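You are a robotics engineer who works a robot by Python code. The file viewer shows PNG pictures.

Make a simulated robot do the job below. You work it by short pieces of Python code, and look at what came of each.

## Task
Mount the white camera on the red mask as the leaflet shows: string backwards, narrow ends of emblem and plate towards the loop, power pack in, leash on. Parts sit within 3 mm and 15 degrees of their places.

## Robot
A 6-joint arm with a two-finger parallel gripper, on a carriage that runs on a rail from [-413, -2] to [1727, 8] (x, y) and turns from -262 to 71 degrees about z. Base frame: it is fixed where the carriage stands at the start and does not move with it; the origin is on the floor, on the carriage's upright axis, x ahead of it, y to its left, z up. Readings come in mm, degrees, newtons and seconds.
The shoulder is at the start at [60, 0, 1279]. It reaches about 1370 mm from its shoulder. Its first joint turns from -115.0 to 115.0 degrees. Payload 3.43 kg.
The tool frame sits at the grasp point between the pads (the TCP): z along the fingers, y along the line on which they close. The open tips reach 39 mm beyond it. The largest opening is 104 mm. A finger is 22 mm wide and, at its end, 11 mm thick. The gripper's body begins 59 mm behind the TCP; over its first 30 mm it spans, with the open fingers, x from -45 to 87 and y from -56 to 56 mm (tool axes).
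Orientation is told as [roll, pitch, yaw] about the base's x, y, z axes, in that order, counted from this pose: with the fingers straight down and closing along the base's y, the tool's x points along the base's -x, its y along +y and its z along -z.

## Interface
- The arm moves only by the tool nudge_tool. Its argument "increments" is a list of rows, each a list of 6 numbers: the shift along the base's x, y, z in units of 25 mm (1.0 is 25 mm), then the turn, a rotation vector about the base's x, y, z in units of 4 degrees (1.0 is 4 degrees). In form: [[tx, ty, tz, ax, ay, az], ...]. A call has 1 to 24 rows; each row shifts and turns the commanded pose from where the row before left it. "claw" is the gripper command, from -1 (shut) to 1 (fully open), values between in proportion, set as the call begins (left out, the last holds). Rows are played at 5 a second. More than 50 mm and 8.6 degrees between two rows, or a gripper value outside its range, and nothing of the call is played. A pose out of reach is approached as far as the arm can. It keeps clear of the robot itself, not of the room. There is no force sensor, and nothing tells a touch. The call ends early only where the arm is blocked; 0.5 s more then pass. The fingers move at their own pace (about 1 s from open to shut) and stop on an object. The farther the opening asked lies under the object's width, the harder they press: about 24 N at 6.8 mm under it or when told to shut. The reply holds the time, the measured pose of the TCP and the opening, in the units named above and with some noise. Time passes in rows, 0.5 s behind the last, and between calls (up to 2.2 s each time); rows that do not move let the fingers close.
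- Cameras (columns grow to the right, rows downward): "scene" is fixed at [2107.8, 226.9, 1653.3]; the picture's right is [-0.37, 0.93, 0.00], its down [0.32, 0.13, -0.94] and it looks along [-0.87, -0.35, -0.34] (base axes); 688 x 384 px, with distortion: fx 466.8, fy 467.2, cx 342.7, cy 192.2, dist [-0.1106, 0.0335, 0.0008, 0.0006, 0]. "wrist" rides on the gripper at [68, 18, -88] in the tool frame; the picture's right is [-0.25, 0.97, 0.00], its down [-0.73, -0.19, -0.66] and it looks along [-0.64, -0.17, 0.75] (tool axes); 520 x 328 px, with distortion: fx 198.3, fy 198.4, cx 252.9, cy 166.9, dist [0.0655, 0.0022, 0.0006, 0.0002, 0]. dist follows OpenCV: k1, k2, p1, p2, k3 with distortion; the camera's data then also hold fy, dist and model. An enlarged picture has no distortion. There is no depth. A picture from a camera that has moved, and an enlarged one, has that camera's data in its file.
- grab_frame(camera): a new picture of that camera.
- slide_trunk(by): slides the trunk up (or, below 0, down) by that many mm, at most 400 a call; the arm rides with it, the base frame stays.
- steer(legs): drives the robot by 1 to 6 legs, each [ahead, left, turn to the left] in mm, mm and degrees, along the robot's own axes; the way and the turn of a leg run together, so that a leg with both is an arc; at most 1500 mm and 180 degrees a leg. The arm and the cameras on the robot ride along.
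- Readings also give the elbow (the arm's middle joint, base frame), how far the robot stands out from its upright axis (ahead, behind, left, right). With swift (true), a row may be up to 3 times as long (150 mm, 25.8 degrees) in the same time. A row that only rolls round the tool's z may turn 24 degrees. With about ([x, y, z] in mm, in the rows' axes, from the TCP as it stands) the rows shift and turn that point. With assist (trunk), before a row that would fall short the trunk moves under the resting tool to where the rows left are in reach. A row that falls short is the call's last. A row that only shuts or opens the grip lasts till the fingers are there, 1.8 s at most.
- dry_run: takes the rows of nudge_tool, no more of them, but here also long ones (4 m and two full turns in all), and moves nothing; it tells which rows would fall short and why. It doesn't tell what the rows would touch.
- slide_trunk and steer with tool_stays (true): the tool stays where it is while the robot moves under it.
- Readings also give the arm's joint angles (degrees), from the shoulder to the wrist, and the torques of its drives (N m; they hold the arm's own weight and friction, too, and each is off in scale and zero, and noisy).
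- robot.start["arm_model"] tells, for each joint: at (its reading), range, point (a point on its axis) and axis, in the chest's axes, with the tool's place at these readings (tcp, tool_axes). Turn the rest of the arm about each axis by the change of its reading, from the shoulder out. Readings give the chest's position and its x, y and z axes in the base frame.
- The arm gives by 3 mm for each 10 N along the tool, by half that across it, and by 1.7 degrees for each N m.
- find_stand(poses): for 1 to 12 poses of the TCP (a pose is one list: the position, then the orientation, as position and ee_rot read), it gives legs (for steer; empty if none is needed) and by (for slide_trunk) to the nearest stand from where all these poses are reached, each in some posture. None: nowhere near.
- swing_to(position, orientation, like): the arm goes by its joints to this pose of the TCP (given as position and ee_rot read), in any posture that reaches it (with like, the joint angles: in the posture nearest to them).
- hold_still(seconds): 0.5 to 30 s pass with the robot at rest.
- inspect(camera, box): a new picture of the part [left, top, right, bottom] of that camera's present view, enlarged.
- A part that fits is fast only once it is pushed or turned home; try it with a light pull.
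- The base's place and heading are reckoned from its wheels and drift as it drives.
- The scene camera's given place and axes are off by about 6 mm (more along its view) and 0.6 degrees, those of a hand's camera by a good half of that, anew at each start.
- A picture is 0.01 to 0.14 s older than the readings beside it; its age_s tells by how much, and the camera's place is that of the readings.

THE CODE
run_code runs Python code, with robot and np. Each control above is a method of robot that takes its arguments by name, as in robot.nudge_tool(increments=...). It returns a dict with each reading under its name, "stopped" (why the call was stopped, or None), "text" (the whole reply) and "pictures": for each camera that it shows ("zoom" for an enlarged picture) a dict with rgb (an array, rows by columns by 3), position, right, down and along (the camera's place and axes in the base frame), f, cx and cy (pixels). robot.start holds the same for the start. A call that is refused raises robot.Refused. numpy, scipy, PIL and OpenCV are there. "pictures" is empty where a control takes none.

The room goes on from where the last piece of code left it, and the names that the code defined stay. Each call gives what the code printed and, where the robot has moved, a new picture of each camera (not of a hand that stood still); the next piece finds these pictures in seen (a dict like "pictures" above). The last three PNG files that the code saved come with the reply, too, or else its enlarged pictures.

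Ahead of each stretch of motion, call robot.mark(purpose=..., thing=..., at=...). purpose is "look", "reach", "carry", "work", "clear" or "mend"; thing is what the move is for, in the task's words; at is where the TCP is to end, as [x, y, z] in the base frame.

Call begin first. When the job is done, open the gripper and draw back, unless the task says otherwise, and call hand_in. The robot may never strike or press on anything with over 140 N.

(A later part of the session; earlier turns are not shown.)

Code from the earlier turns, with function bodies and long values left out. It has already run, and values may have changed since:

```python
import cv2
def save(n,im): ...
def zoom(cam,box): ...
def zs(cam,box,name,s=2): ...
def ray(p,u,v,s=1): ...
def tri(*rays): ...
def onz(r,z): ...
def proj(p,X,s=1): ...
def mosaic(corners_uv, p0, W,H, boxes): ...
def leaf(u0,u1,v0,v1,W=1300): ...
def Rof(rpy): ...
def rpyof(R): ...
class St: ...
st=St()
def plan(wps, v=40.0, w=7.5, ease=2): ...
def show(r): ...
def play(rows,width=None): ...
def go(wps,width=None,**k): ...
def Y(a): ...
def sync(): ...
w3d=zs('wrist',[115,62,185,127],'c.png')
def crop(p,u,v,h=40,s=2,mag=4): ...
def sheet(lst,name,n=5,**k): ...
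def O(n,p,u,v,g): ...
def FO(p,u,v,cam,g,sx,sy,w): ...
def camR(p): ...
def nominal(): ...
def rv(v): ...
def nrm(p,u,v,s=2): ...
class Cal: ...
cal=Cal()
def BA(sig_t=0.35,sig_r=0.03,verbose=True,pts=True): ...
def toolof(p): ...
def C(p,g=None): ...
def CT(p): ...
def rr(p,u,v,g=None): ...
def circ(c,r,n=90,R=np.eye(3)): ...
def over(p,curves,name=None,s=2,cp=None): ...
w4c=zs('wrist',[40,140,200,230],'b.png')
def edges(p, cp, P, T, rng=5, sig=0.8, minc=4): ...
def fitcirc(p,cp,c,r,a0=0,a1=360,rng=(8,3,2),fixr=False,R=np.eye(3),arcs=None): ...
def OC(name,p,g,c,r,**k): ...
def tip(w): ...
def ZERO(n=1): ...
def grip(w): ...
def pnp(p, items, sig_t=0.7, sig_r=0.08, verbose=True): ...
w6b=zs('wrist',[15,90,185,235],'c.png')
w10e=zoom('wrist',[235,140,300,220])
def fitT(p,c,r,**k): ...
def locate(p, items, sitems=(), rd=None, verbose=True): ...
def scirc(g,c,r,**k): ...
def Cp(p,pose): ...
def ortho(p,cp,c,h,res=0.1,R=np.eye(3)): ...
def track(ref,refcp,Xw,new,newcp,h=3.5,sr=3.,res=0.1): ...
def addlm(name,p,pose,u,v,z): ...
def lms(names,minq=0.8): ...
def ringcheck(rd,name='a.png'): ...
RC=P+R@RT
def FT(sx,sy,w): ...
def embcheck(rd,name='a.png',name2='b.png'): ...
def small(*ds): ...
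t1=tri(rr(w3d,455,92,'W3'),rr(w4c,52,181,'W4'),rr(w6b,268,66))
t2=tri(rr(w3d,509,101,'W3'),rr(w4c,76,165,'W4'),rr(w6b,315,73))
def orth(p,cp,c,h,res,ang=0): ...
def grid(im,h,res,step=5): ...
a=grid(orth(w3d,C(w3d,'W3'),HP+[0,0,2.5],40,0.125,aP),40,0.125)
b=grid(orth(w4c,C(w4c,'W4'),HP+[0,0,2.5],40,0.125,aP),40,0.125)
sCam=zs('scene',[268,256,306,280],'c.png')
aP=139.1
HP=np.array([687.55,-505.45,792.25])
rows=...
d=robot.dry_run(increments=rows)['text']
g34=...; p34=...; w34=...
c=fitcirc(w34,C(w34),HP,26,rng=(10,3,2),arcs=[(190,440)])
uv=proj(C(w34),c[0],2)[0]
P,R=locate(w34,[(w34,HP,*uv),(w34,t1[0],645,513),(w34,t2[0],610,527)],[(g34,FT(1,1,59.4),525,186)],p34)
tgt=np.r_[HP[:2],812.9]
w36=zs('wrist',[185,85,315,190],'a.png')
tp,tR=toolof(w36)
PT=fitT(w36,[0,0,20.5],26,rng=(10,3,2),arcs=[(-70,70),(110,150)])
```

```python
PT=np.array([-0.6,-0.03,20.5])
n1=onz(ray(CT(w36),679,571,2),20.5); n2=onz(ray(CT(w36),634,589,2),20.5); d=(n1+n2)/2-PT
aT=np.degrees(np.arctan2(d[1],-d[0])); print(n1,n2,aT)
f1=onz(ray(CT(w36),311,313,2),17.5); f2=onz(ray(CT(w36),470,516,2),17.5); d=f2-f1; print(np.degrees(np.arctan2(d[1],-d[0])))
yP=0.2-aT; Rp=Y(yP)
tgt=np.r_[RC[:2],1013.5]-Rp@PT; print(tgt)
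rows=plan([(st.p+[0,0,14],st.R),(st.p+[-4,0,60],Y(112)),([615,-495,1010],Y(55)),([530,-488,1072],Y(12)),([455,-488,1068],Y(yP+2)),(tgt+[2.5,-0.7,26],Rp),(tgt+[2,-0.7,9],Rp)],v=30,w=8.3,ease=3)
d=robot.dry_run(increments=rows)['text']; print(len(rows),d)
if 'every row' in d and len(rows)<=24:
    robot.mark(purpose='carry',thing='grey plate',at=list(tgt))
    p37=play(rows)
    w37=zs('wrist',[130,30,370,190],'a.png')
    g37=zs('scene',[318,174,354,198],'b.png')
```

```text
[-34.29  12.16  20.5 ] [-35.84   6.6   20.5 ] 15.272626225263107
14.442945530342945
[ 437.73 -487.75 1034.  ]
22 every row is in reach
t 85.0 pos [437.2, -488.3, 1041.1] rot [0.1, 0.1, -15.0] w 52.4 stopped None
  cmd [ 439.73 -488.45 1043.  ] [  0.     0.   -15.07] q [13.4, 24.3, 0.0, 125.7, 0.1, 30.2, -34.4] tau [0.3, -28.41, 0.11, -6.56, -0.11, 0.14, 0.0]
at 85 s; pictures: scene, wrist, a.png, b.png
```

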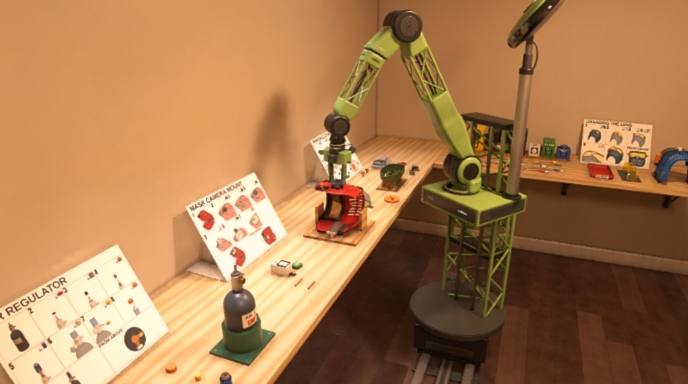

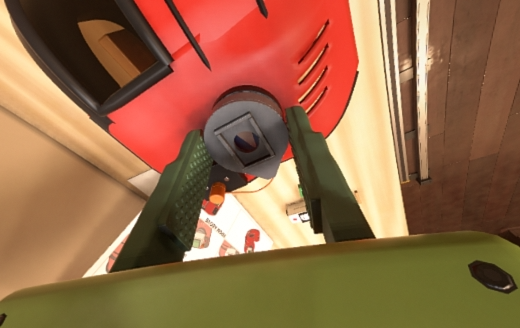

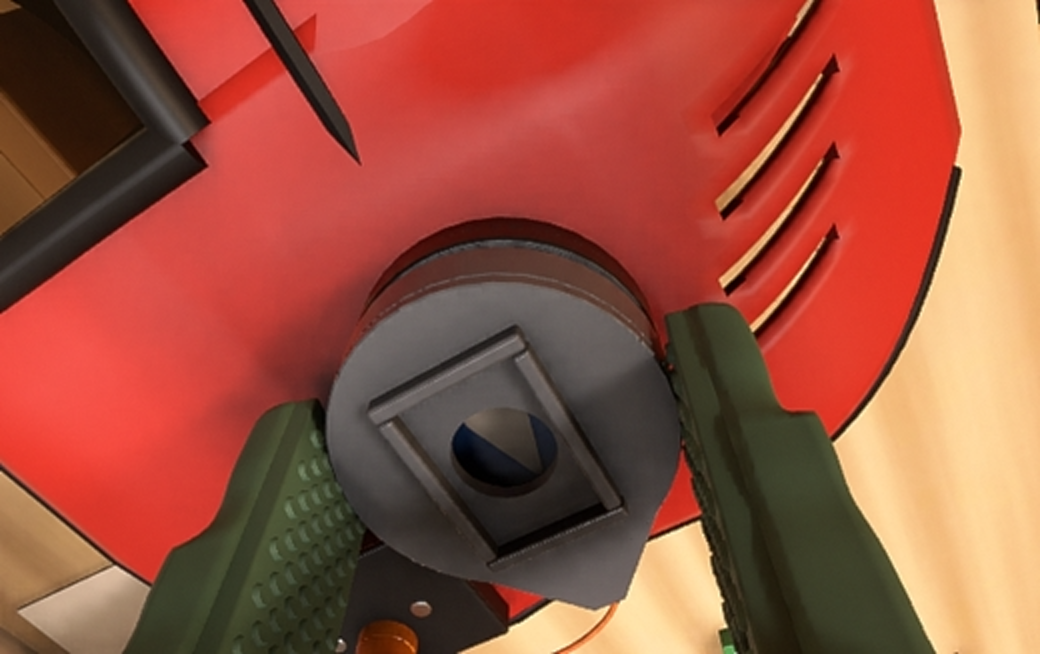

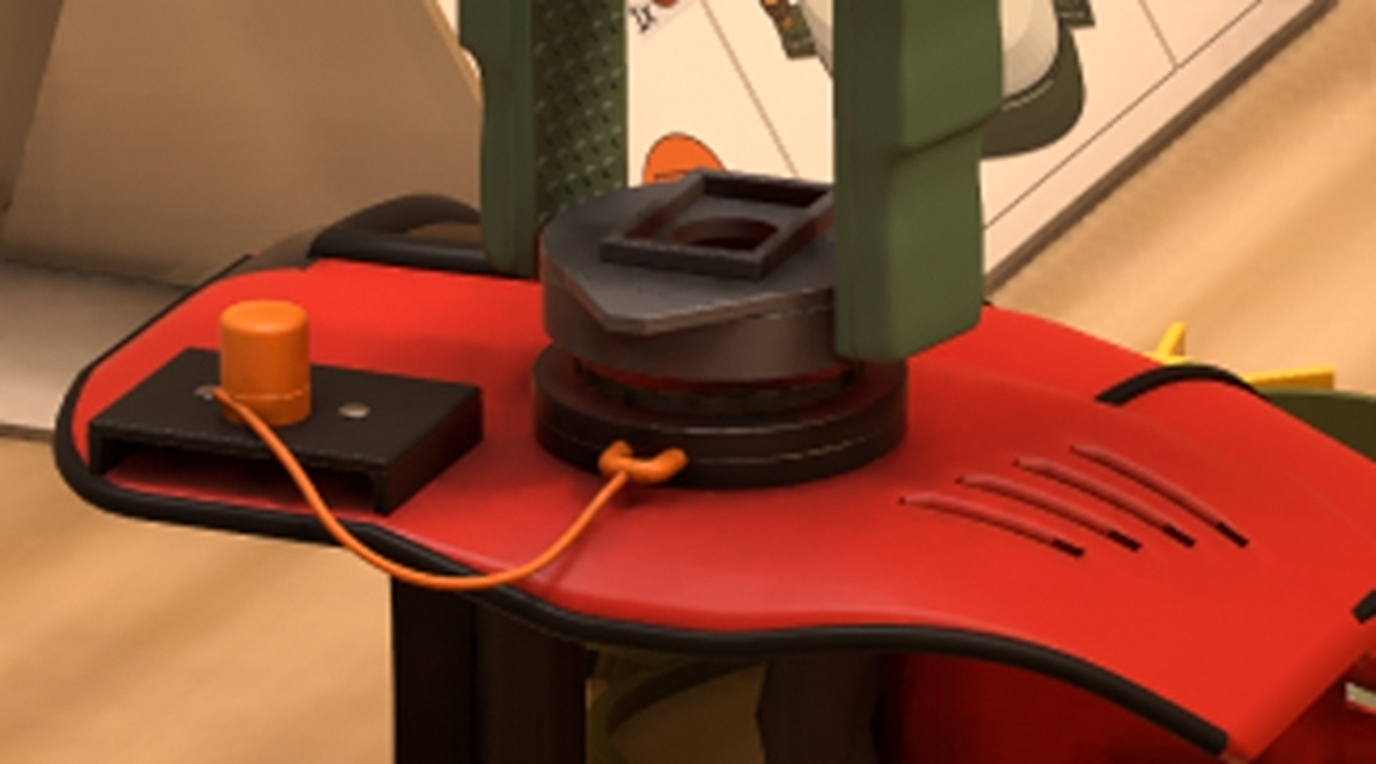

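```python
def platecheck(rd,name='a.png',name2='b.png'):
    base,items=lms(['v3','v4','r1','vis','riv2'])
    wz=zoom('wrist',[185,75,315,190]); a=fitT(wz,PT,26.07,rng=(3,2),arcs=[(-70,70),(110,150)]); T=a[0]; print('in hand',a)
    g=zoom('scene',[320,176,350,196]); P,R=locate(base,items,(),rd,verbose=False)
    B=T+[0,0,12.1]
    a=fitcirc(g,C(g),P+R@T,26.07,arcs=[(-130,-40),(35,50)],rng=(5,3,2),fixr=True); uv=proj(C(g),a[0],2)[0]
    P,R=locate(base,items,[(g,T,*uv)],rd)
    cpw=Cp(wz,(P,R)); rc=fitcirc(wz,cpw,RC-[0,0,12.1],26.3,arcs=[(115,215)],rng=(3,2),fixr=True)
    print('ring foot by wrist',rc)
    print('plate-ring',P+R@T-RC,'bottom z',(P+R@B)[2])
    cur=[circ(P+R@T,26.07),circ(P+R@B,26.07),circ(RC-[0,0,3],26.3),circ(RC-[0,0,12.1],26.3)]
    over(g,cur,name); over(wz,cur,name2,cp=cpw); return P,R,P+R@T-RC
P,R,dv=platecheck(p37)
```

```text
lost v3 0.78
lost v4 0.67
in hand (array([-0.33,  0.09, 20.5 ]), np.float64(26.04816371933049), 0.2508846943252581, 85)
locate [ 436.42 -487.37 1040.82] d [-0.57  0.38 -0.4  -0.    0.    0.01] res [ 0.2 -0.6 -0.7 -0.3  0.8  0.7  0.5 -0.6] sd [0.12 0.14 0.2 ]
ring foot by wrist (array([ 438.13, -488.23,  992.37]), 26.3, 0.12565171242686213, 50)
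plate-ring [-1.57  0.6  15.84] bottom z 1008.2153206010136
at 85 s; pictures: a.png, b.png
```

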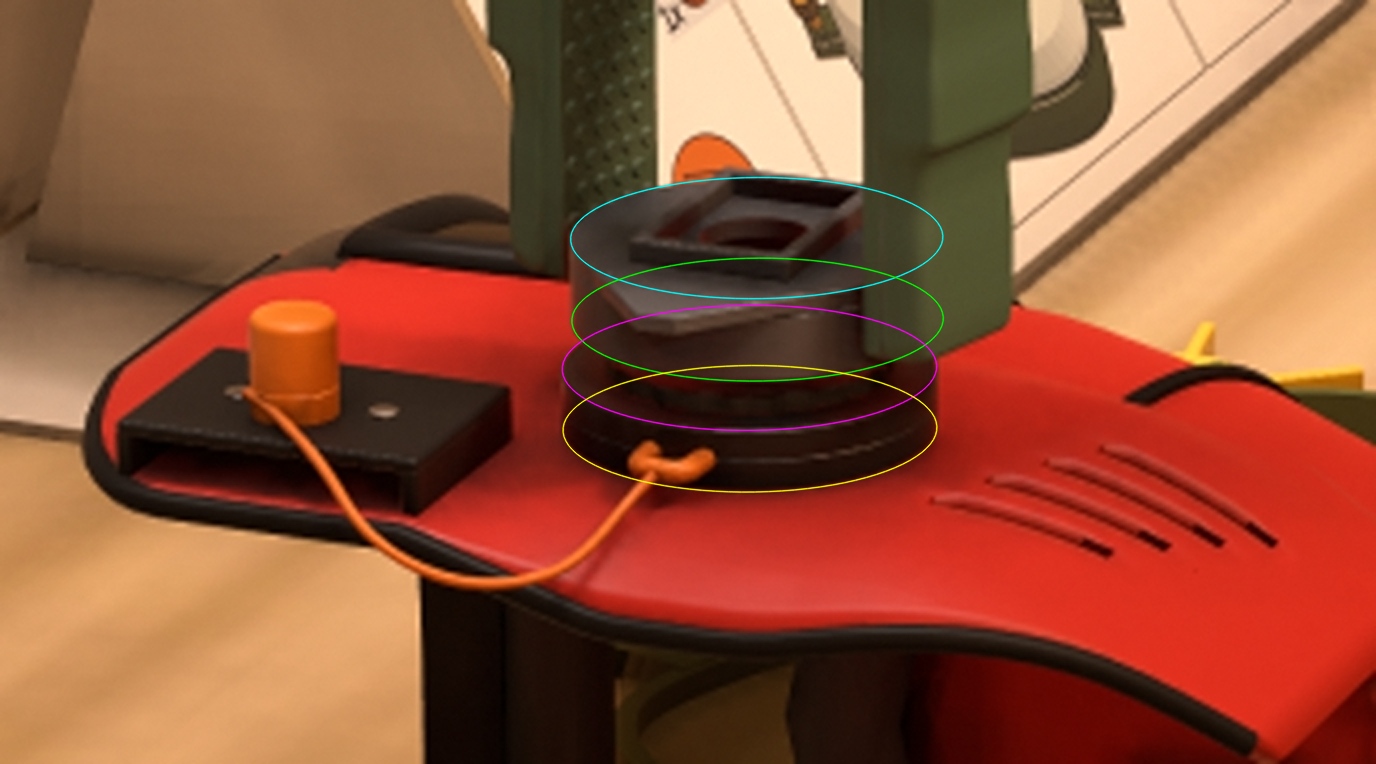

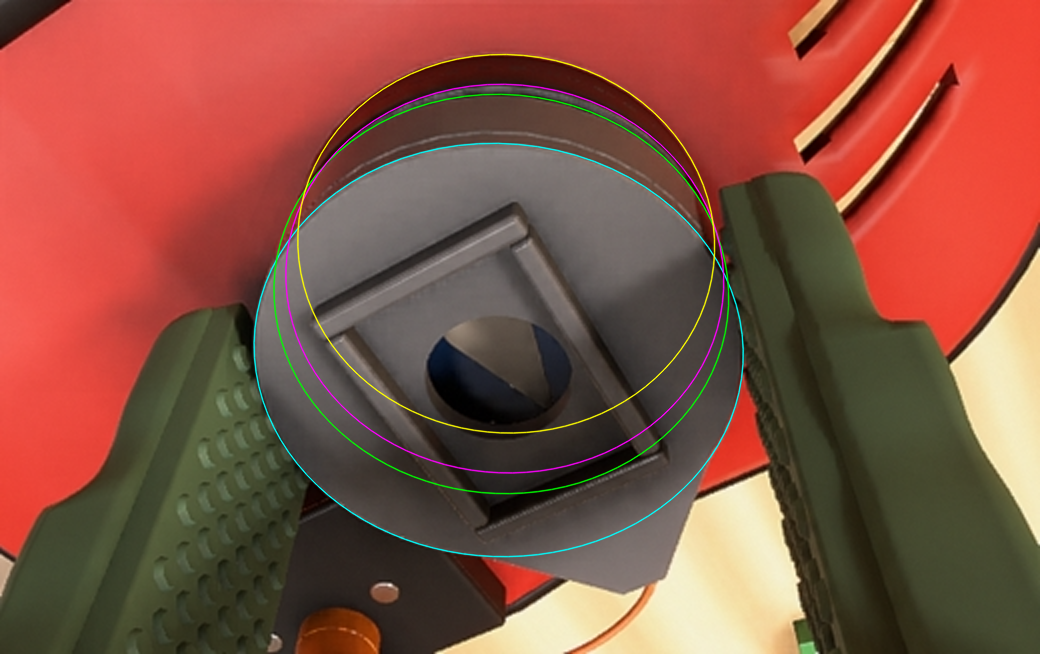

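```python
p38=small([0.9,-0.4,-1.2],[0.5,-0.25,-1.4])
P,R,dv=platecheck(p38)
```

```text
t 85.7 pos [439.6, -487.6, 1039.3] rot [0.1, 0.1, -15.0] w 52.4 stopped None
  cmd [ 441.13 -489.1  1040.4 ] [  0.     0.   -15.07] q [13.3, 24.5, 0.0, 125.6, 0.0, 30.1, -34.2] tau [0.48, -28.54, 0.29, -6.53, 0.02, 0.2, 0.01]
lost v3 0.78
lost v4 0.66
in hand (array([-0.35,  0.08, 20.5 ]), np.float64(26.06653287616967), 0.21958132633455946, 85)
locate [ 438.81 -487.59 1038.88] d [-0.51  0.34 -0.45 -0.    0.01  0.01] res [ 0.4 -0.3 -0.9 -0.5  0.8  0.7  0.6 -0.7] sd [0.11 0.14 0.2 ]
ring foot by wrist (array([ 438.09, -488.2 ,  992.37]), 26.3, 0.08184206076072667, 49)
plate-ring [ 0.84  0.35 13.91] bottom z 1006.2779411697492
at 86 s; pictures: scene, wrist, a.png, b.png
```

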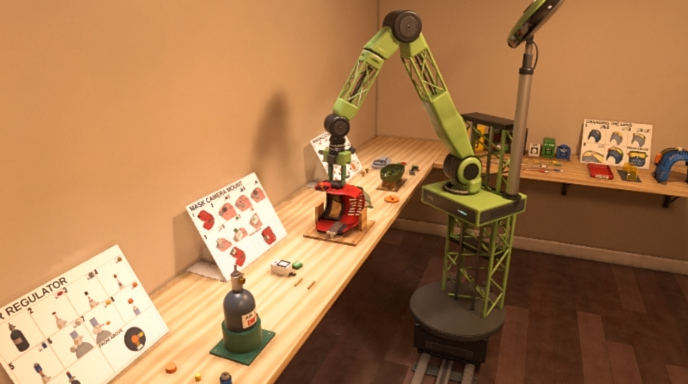

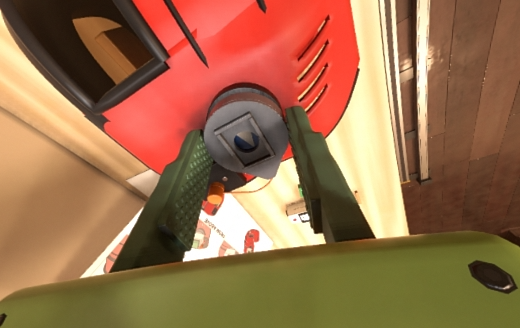

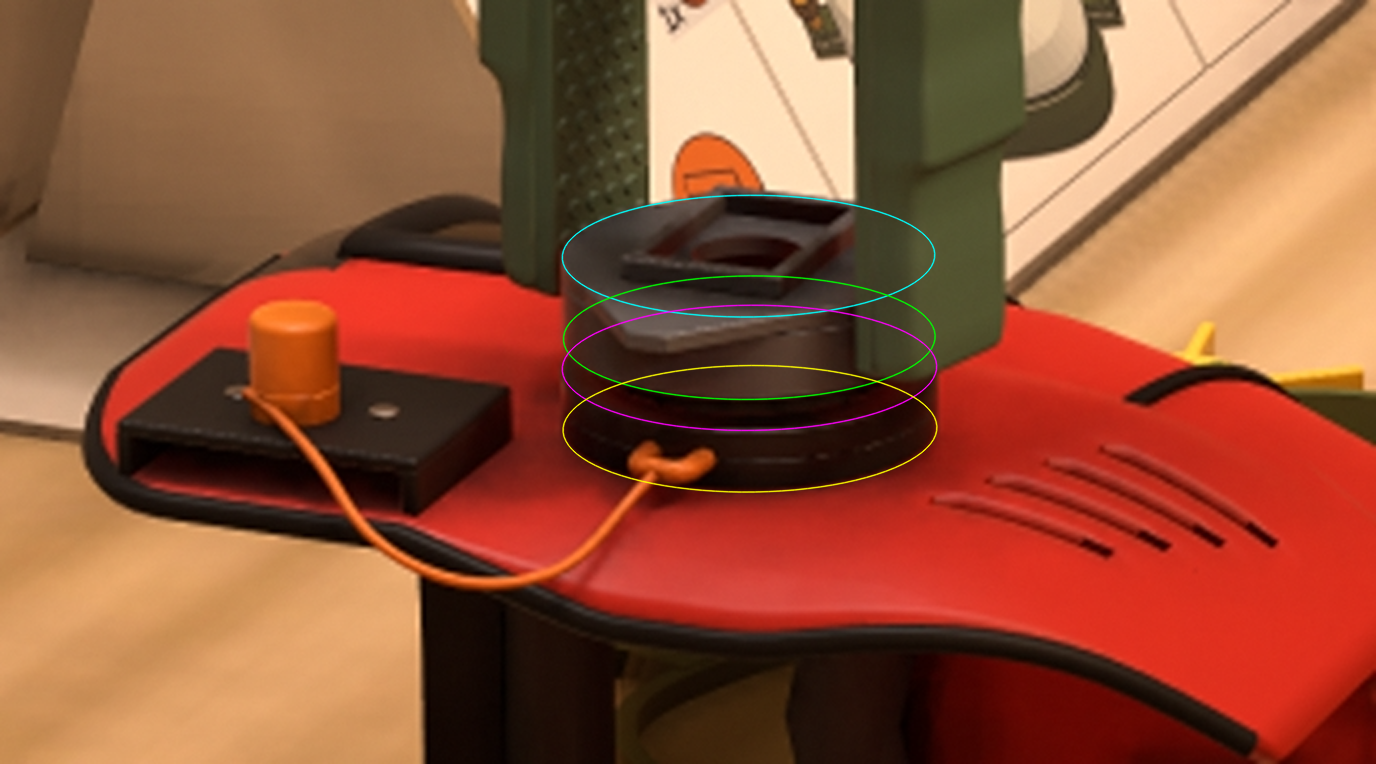

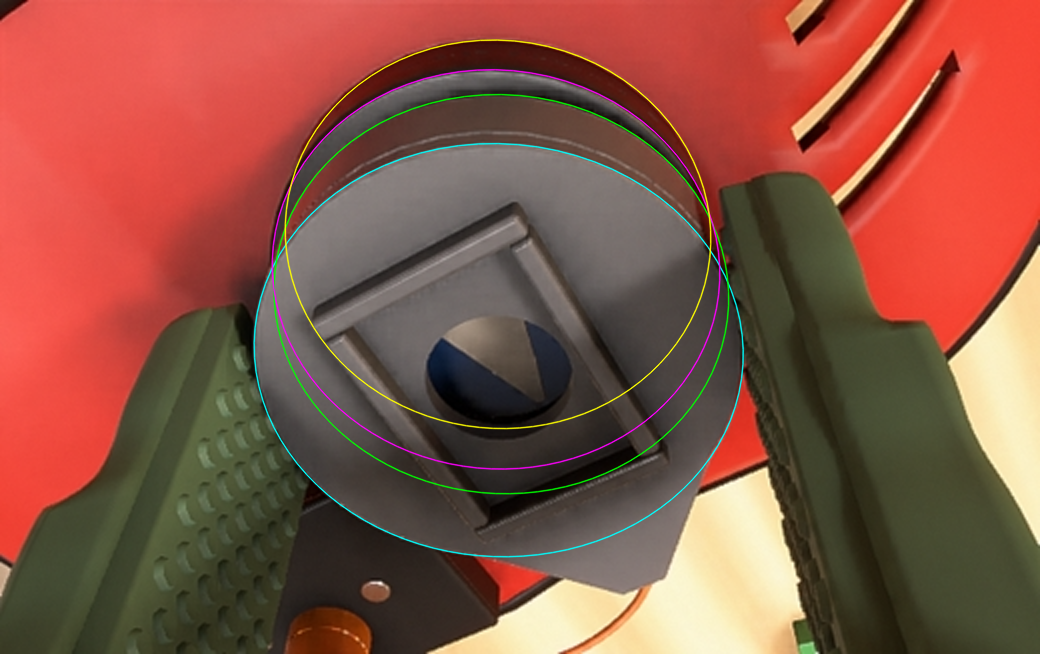

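```python
p39=small([-0.65,-0.35,-1.0],[0,0,-2.0],[0,0,-2.0])
P,R,dv=platecheck(p39)
```

```text
t 86.6 pos [438.7, -487.5, 1036.0] rot [0.0, 0.1, -15.0] w 52.4 stopped None
  cmd [ 440.48 -489.45 1035.4 ] [  0.     0.   -15.07] q [13.3, 24.8, 0.0, 125.8, -0.2, 29.4, -34.1] tau [1.1, -27.83, -0.01, -6.75, -0.35, -0.35, 0.12]
lost v3 0.79
lost v4 0.67
in hand (array([-0.32,  0.11, 20.5 ]), np.float64(26.035861408398837), 0.2180896508147397, 85)
locate [ 437.73 -488.11 1034.53] d [-0.95 -0.63 -1.05 -0.01  0.01  0.02] res [ 0.1 -0.5 -1.1 -0.3  0.9  0.6  0.7 -1.1] sd [0.11 0.14 0.2 ]
ring foot by wrist (array([ 438.14, -488.27,  992.37]), 26.3, 0.0041376948042192, 49)
plate-ring [-0.27 -0.16  9.55] bottom z 1001.9260121063826
at 87 s; pictures: scene, wrist, a.png, b.png
```

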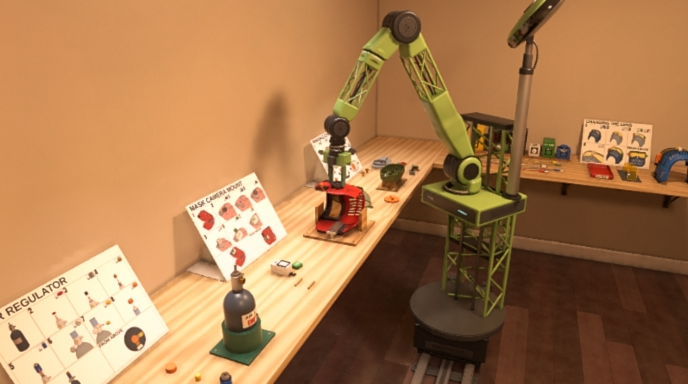

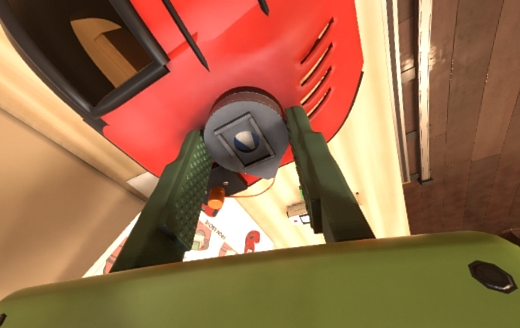

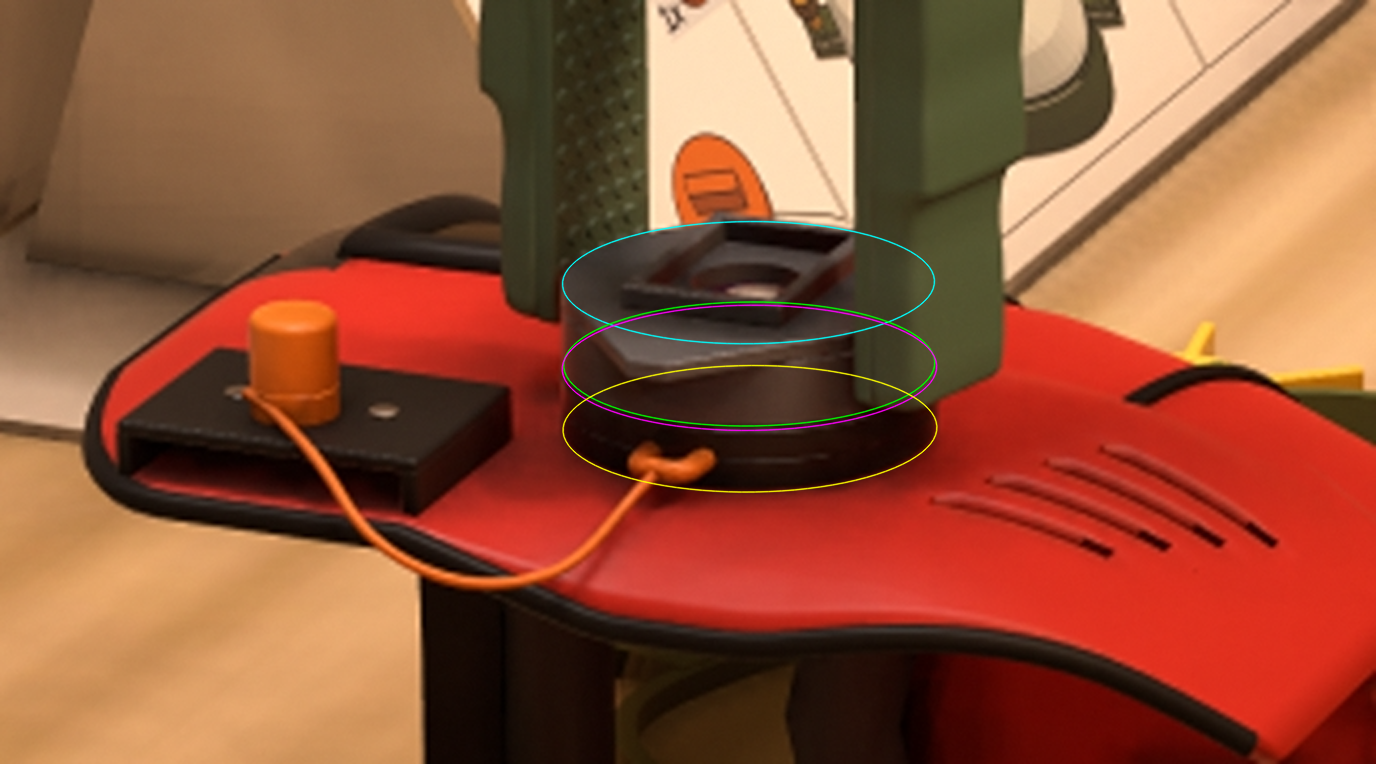

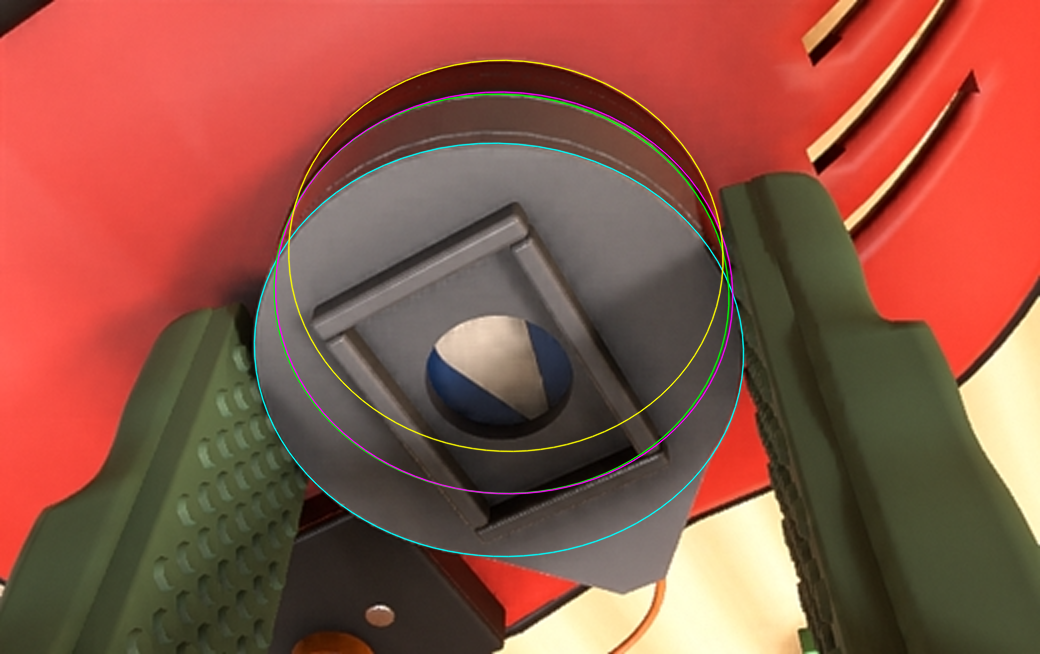

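```python
robot.mark(purpose='work',thing='grey plate',at=[437.8,-488,1034])
p40=small([0,0,-2.2],[0,0,-2.2])
P,R,dv=platecheck(p40,'c.png','b.png')
p41=small([0,0,3.7],[0,0,3.5])
P,R,dv=platecheck(p41)
```

```text
t 87.1 pos [438.7, -487.6, 1035.6] rot [0.2, 0.1, -14.9] w 52.4 stopped None
  cmd [ 440.48 -489.45 1031.  ] [  0.     0.   -15.07] q [13.4, 24.9, 0.0, 125.7, 0.2, 29.5, -34.6] tau [1.51, -23.02, 0.16, -5.2, -0.4, -1.05, 0.1]
lost v3 0.8
lost v4 0.67
in hand (array([-0.33,  0.13, 20.5 ]), np.float64(26.049529367257403), 0.20918039529112728, 86)
locate [ 437.73 -488.21 1034.38] d [-1.18 -1.02 -0.75 -0.01  0.02  0.03] res [-0.  -0.4 -1.2 -0.1  0.9  0.2  0.6 -0.8] sd [0.11 0.14 0.2 ]
ring foot by wrist (array([ 438.14, -488.26,  992.37]), 26.3, 0.23314869529148, 49)
plate-ring [-0.24 -0.15  9.4 ] bottom z 1001.7776454965915
t 87.7 pos [438.8, -487.7, 1035.5] rot [0.3, 0.2, -14.9] w 52.4 stopped None
  cmd [ 440.48 -489.45 1038.2 ] [  0.     0.   -15.07] q [13.4, 24.9, 0.0, 125.7, 0.2, 29.7, -34.6] tau [0.64, -31.58, -0.09, -8.84, -0.21, -0.73, 0.05]
lost v3 0.8
lost v4 0.67
in hand (array([-0.46,  0.05, 20.5 ]), np.float64(26.12538868467099), 0.2107713512796156, 85)
locate [ 437.81 -488.11 1034.44] d [-1.15 -0.86 -0.62 -0.    0.02  0.03] res [-0.  -0.3 -1.1  0.1  1.1 -0.3  0.7 -0.3] sd [0.11 0.14 0.2 ]
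ring foot by wrist (array([ 438.21, -488.2 ,  992.37]), 26.3, 0.24869945769858176, 49)
plate-ring [-0.07 -0.12  9.47] bottom z 1001.8403444513812
at 88 s; pictures: scene, wrist, c.png, a.png, b.png
```

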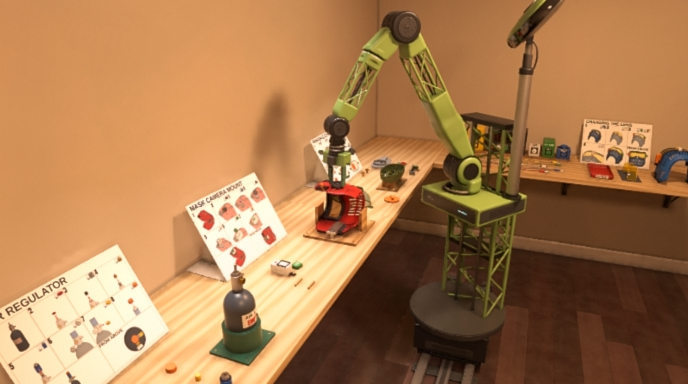

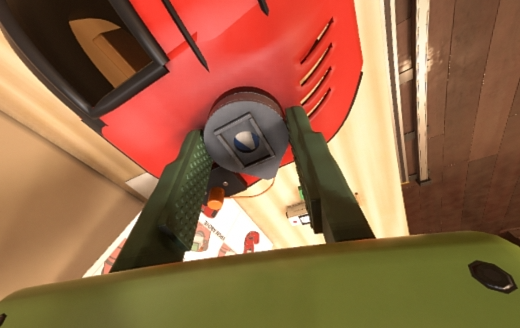

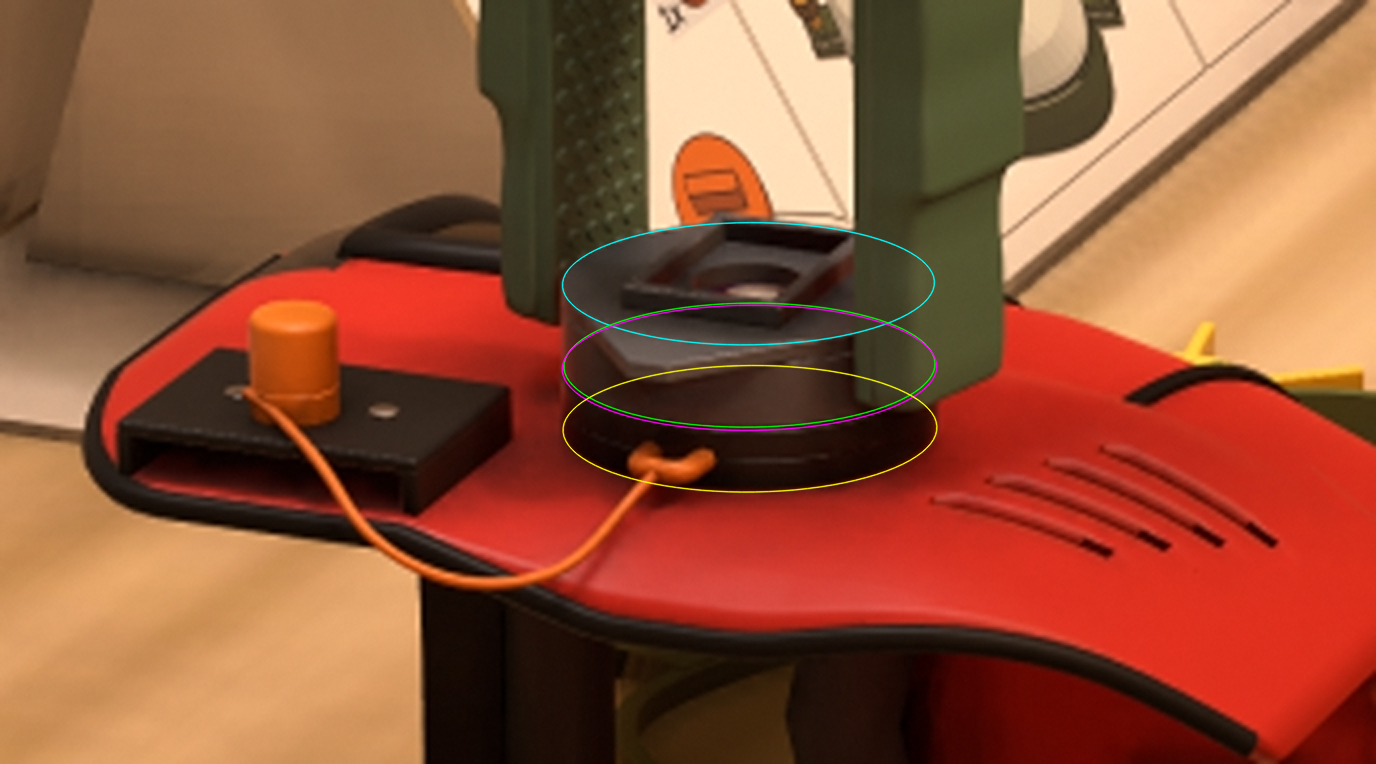

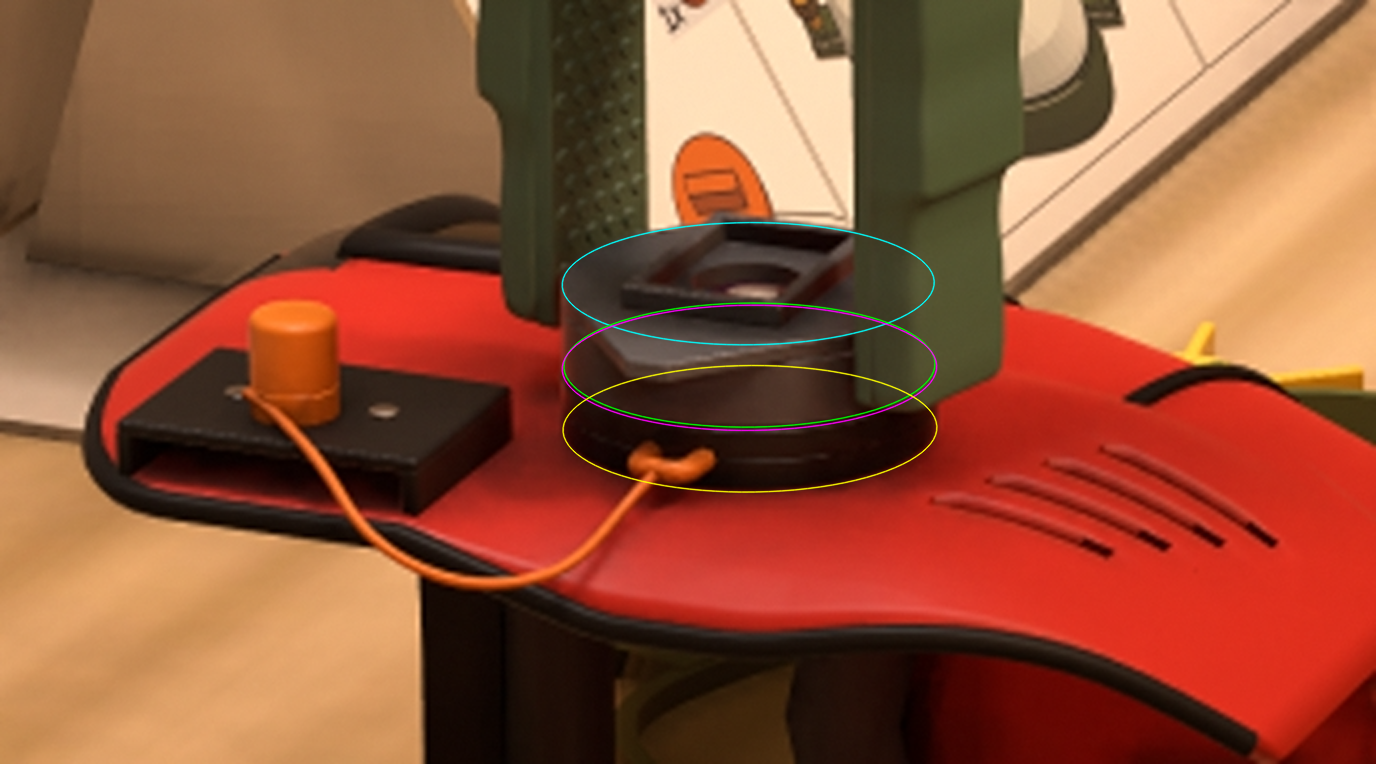

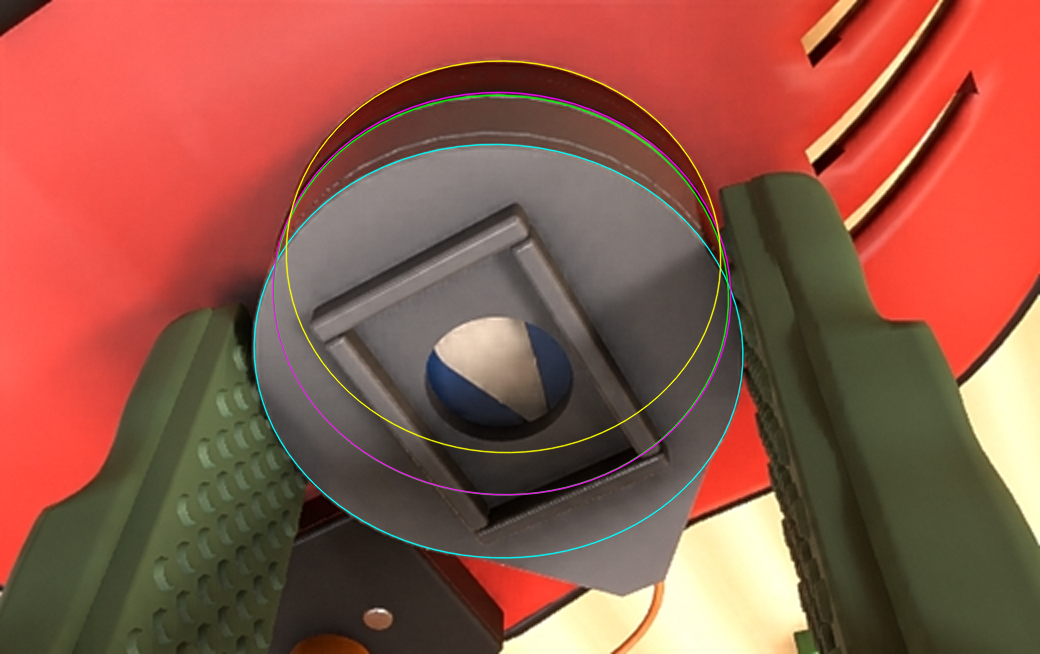

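```python
PC=P+R@np.array([-0.4,0.08,20.5]); print('plate top centre',PC)
wS=zoom('wrist',[210,105,285,175]); cpS=Cp(wS,(P,R))
a=grid(ortho(wS,cpS,PC+[0,0,3],22,0.07),22,0.07); b=grid(ortho(wS,cpS,PC,22,0.07),22,0.07)
save('a.png',np.hstack([a,b]))
cw=lambda u,v: rr(w10e,u,v,'W10')
for nm,s,w in (('button',(351,203),(401,570)),('b--',(530,141),(437,527)),('b-+',(797,205),(566,514)),('b++',(646,334),(573,592)),('b+-',(372,267),(454,604)),('peg',(880,531),(625,476))):
    print(nm,tri(rr(sCam,*s),cw(*w)))
im=leaf(0.64,0.77,0.80,0.93,1200); save('b.png',im)
```

```text
plate top centre [ 438.17 -488.01 1013.94]
button (array([ 820.58, -572.79,  820.78]), [0.0, 0.0])
b-- (array([ 801.28, -557.2 ,  822.06]), [1.23, 1.23])
b-+ (array([ 804.6 , -517.41,  822.7 ]), [1.88, 1.88])
b++ (array([ 841.13, -520.39,  824.27]), [0.14, 0.14])
b+- (array([ 838.49, -559.46,  823.91]), [0.02, 0.02])
peg (array([ 825.53, -497.94,  793.45]), [0.23, 0.23])
at 88 s; pictures: a.png, b.png
```

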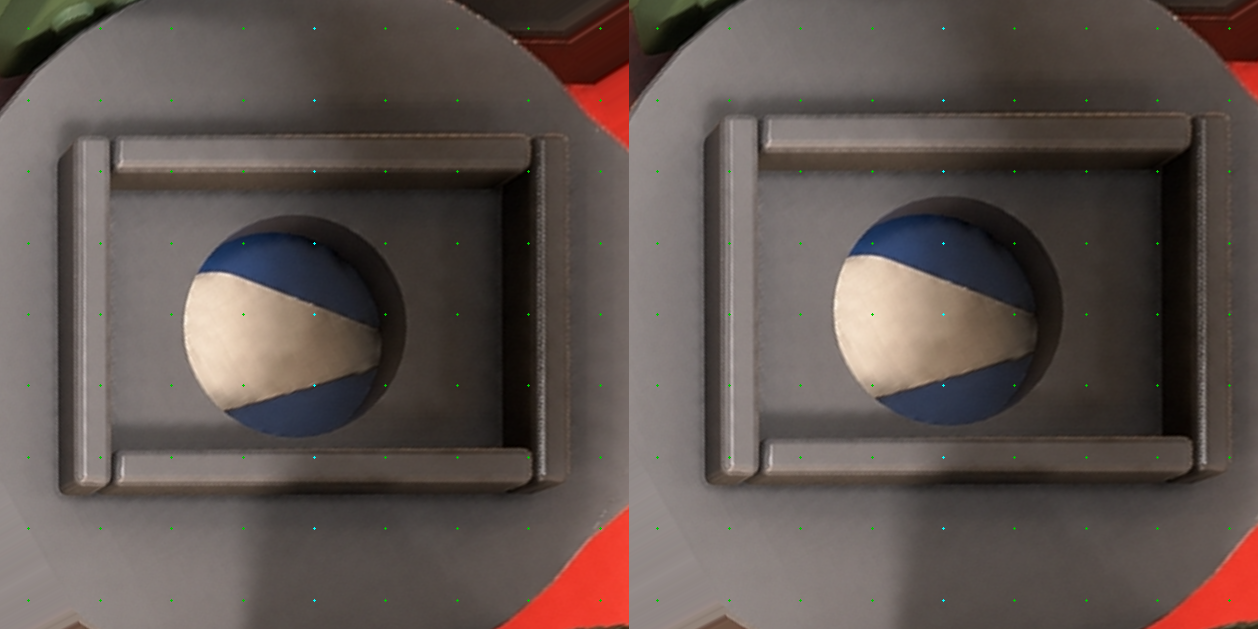

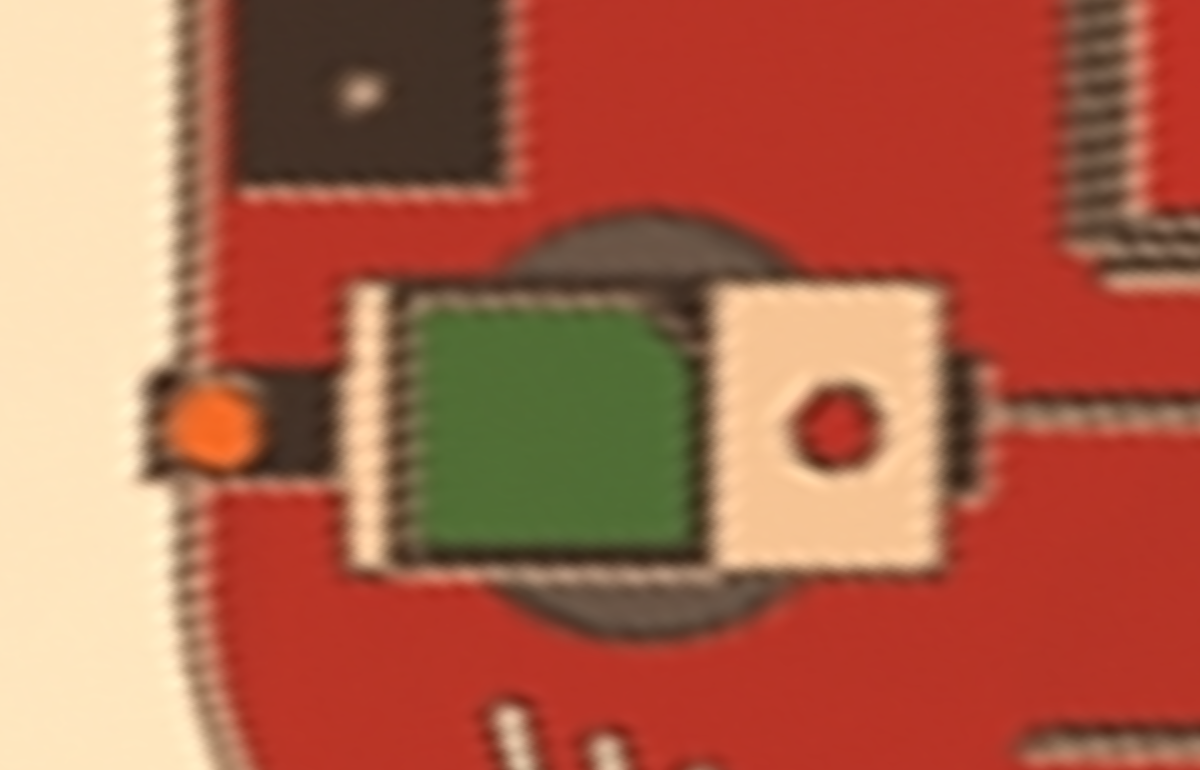

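```python
SK=np.array([438.5,-488.1,1013.9]); CC=np.array([822.1,-549.85,820.3]); aC=86.2
rows=ZERO(1)+plan([(st.p+[0,0,20],st.R),([465,-490,1078],Y(-5)),([560,-505,1062],Y(20)),([790,-544,915],Y(78)),(np.r_[CC[:2],880]+[1.3,-0.8,0],Y(aC))],v=40,w=8.3,ease=2)
d=robot.dry_run(increments=rows)['text']; print(len(rows),d)
if 'every row' in d:
    robot.mark(purpose='reach',thing='white camera',at=[CC[0],CC[1],824])
    p42=play(rows,width=59)
    w42=zs('wrist',[160,40,340,190],'a.png')
    g42=zs('scene',[262,245,312,280],'b.png')
    g42b=zs('scene',[318,174,354,198],'c.png')
```

```text
16 every row is in reach
t 91.5 pos [822.7, -549.7, 878.3] rot [0.2, -0.1, 86.2] w 58.2 stopped None
  cmd [ 823.4  -550.65  880.  ] [ 0.   0.  86.2] q [-2.2, 53.3, 0.0, 83.5, 0.0, 43.3, -119.9] tau [-0.31, -48.16, -0.01, -8.38, 0.07, -0.41, 0.08]
at 92 s; pictures: scene, wrist, a.png, b.png, c.png
```

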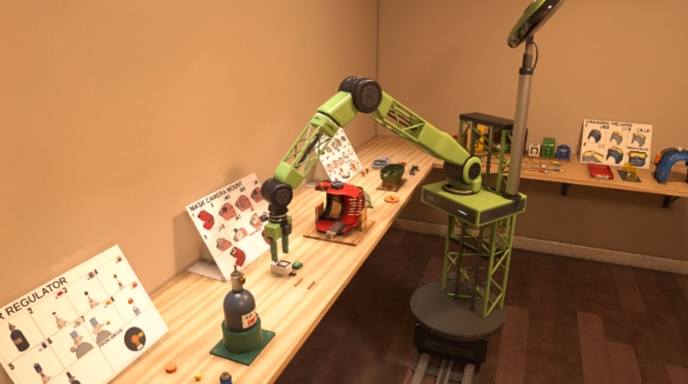

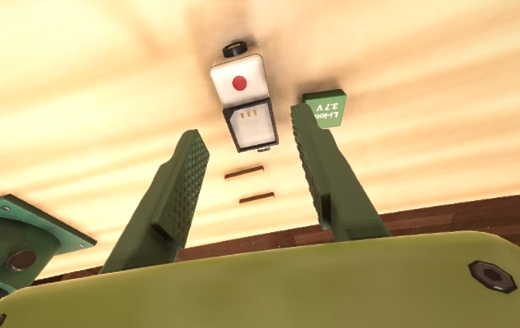

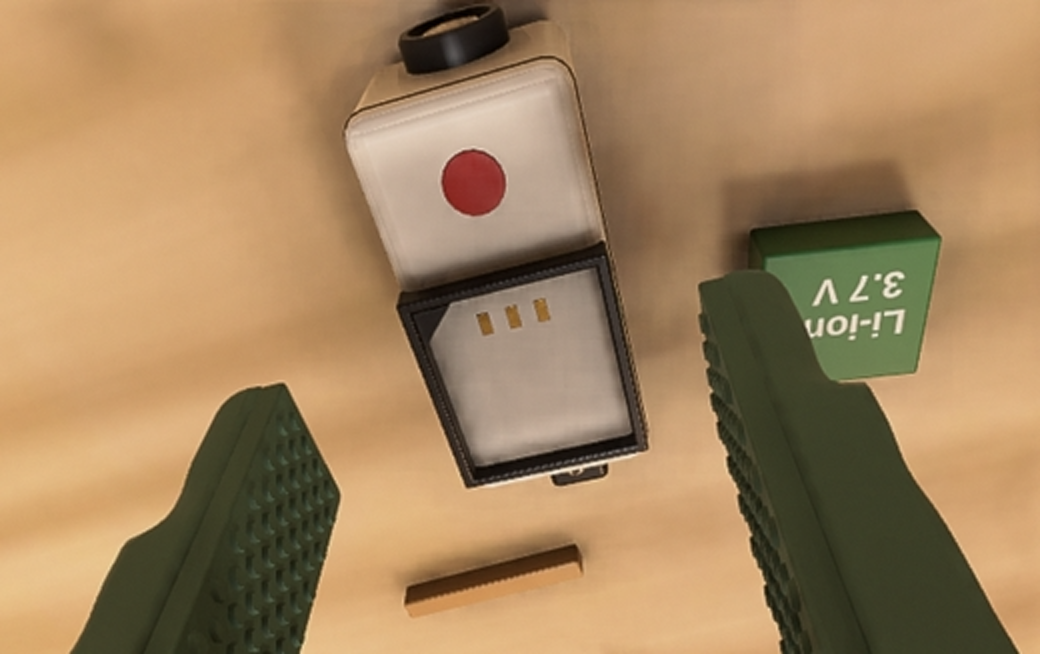

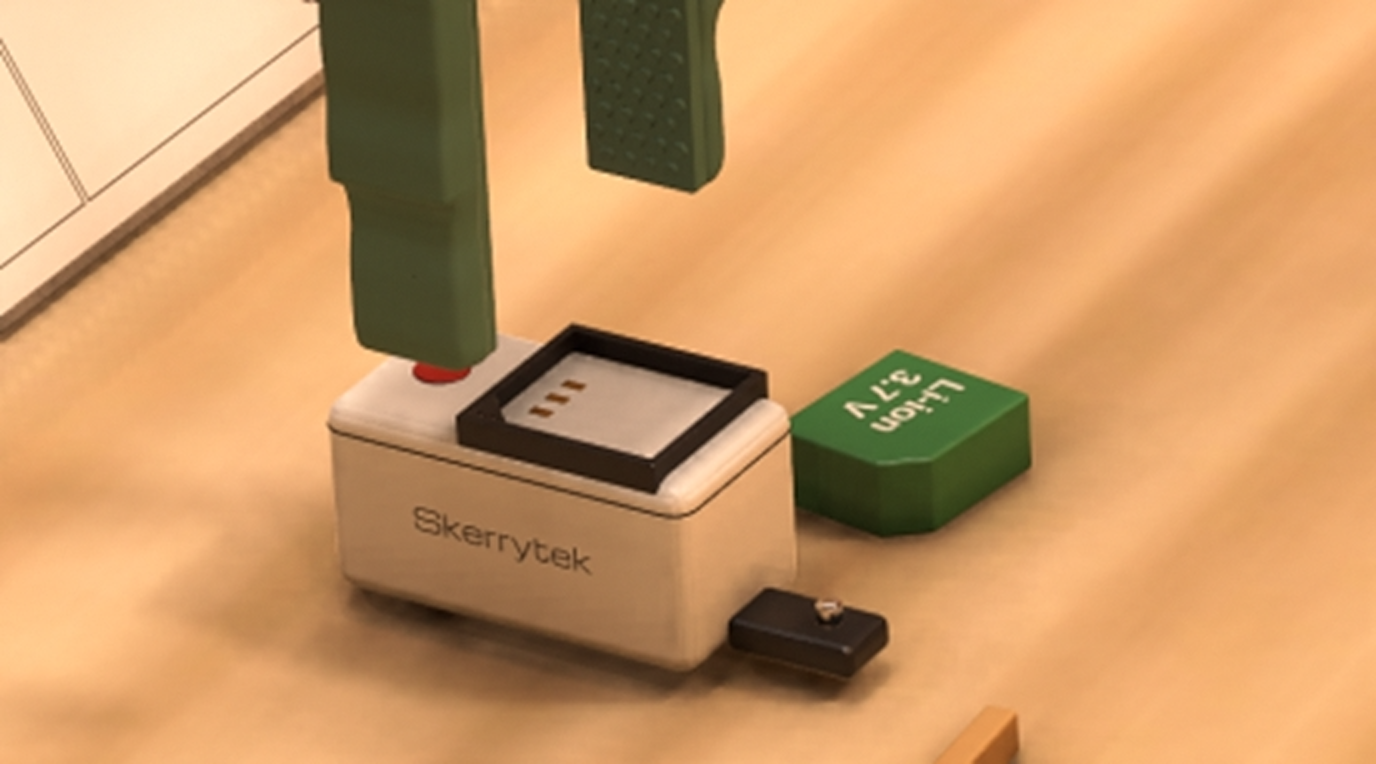

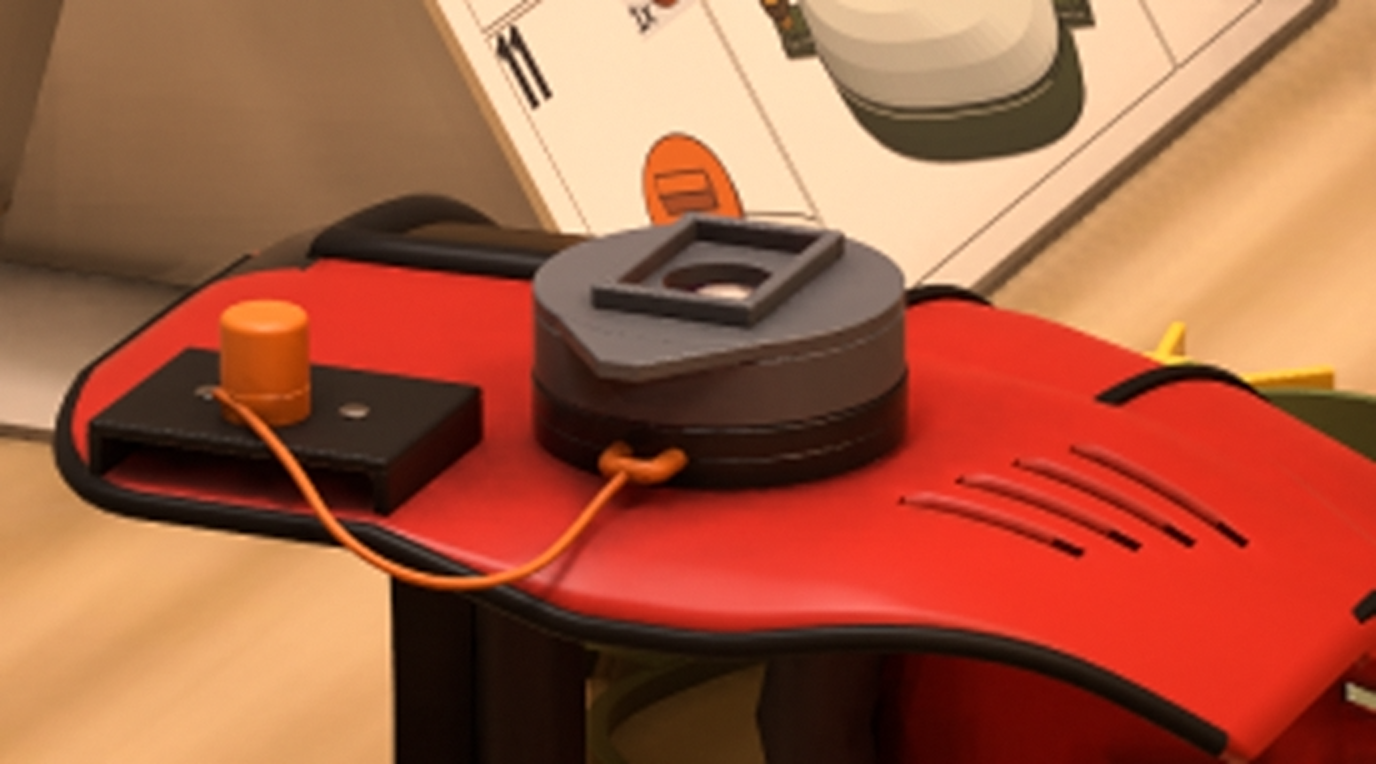

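```python
BT=np.array([820.58,-572.79,820.78])
w42b=zoom('wrist',[195,35,295,165]); w42c=zoom('wrist',[295,80,355,135])
c=fitcirc(w42b,C(w42b),BT,5.2,rng=(8,3,2)); print(c); uv=proj(C(w42b),c[0],2)[0]
P,R=locate(w42,[(w42b,BT,*uv)],[(g42,FT(-1,1,58.2),694,193),(g42,FT(1,1,58.2),589,168)],p42); pose42=(P,R)
cp=Cp(w42b,pose42)
for nm,s,w in (('pin1',(574,385),(541,310)),('pin2',(557,398),(513,316)),('pin3',(541,412),(485,323)),('b--',(573,323),(605,244)),('b+-',(458,416),(397,300)),('b++',(657,461),(467,487)),('b-+',(766,372),(648,450))):
    print(nm,tri(rr(g42,*s),ray(Cp(w42,pose42),*w,2)))
ims=[grid(ortho(w42b,cp,[CC[0],CC[1],z],42,0.1,rv([0,0,aC])),42,0.1) for z in (817.3,824.6)]
save('a.png',np.vstack([i[170:670] for i in ims]))
```

```text
(array([ 819.88, -571.92,  820.78]), np.float64(4.992090245590838), 0.008319027601271154, 120)
locate [ 823.04 -550.34  878.48] d [ 0.6  -0.61 -0.4  -0.   -0.01 -0.  ] res [-0.1 -0.1  0.9  0.1 -0.7 -0.3] sd [0.18 0.14 0.19]
pin1 (array([ 817.09, -549.53,  820.8 ]), [0.06, 0.06])
pin2 (array([ 821.98, -550.01,  820.77]), [0.02, 0.02])
pin3 (array([ 826.99, -550.26,  820.65]), [0.01, 0.01])
b-- (array([ 803.34, -557.83,  823.65]), [0.63, 0.63])
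b+- (array([ 838.46, -559.78,  823.78]), [0.38, 0.38])
b++ (array([ 841.03, -520.81,  824.66]), [0.41, 0.41])
b-+ (array([ 806.39, -518.46,  824.25]), [0.16, 0.16])
at 92 s; pictures: a.png
```

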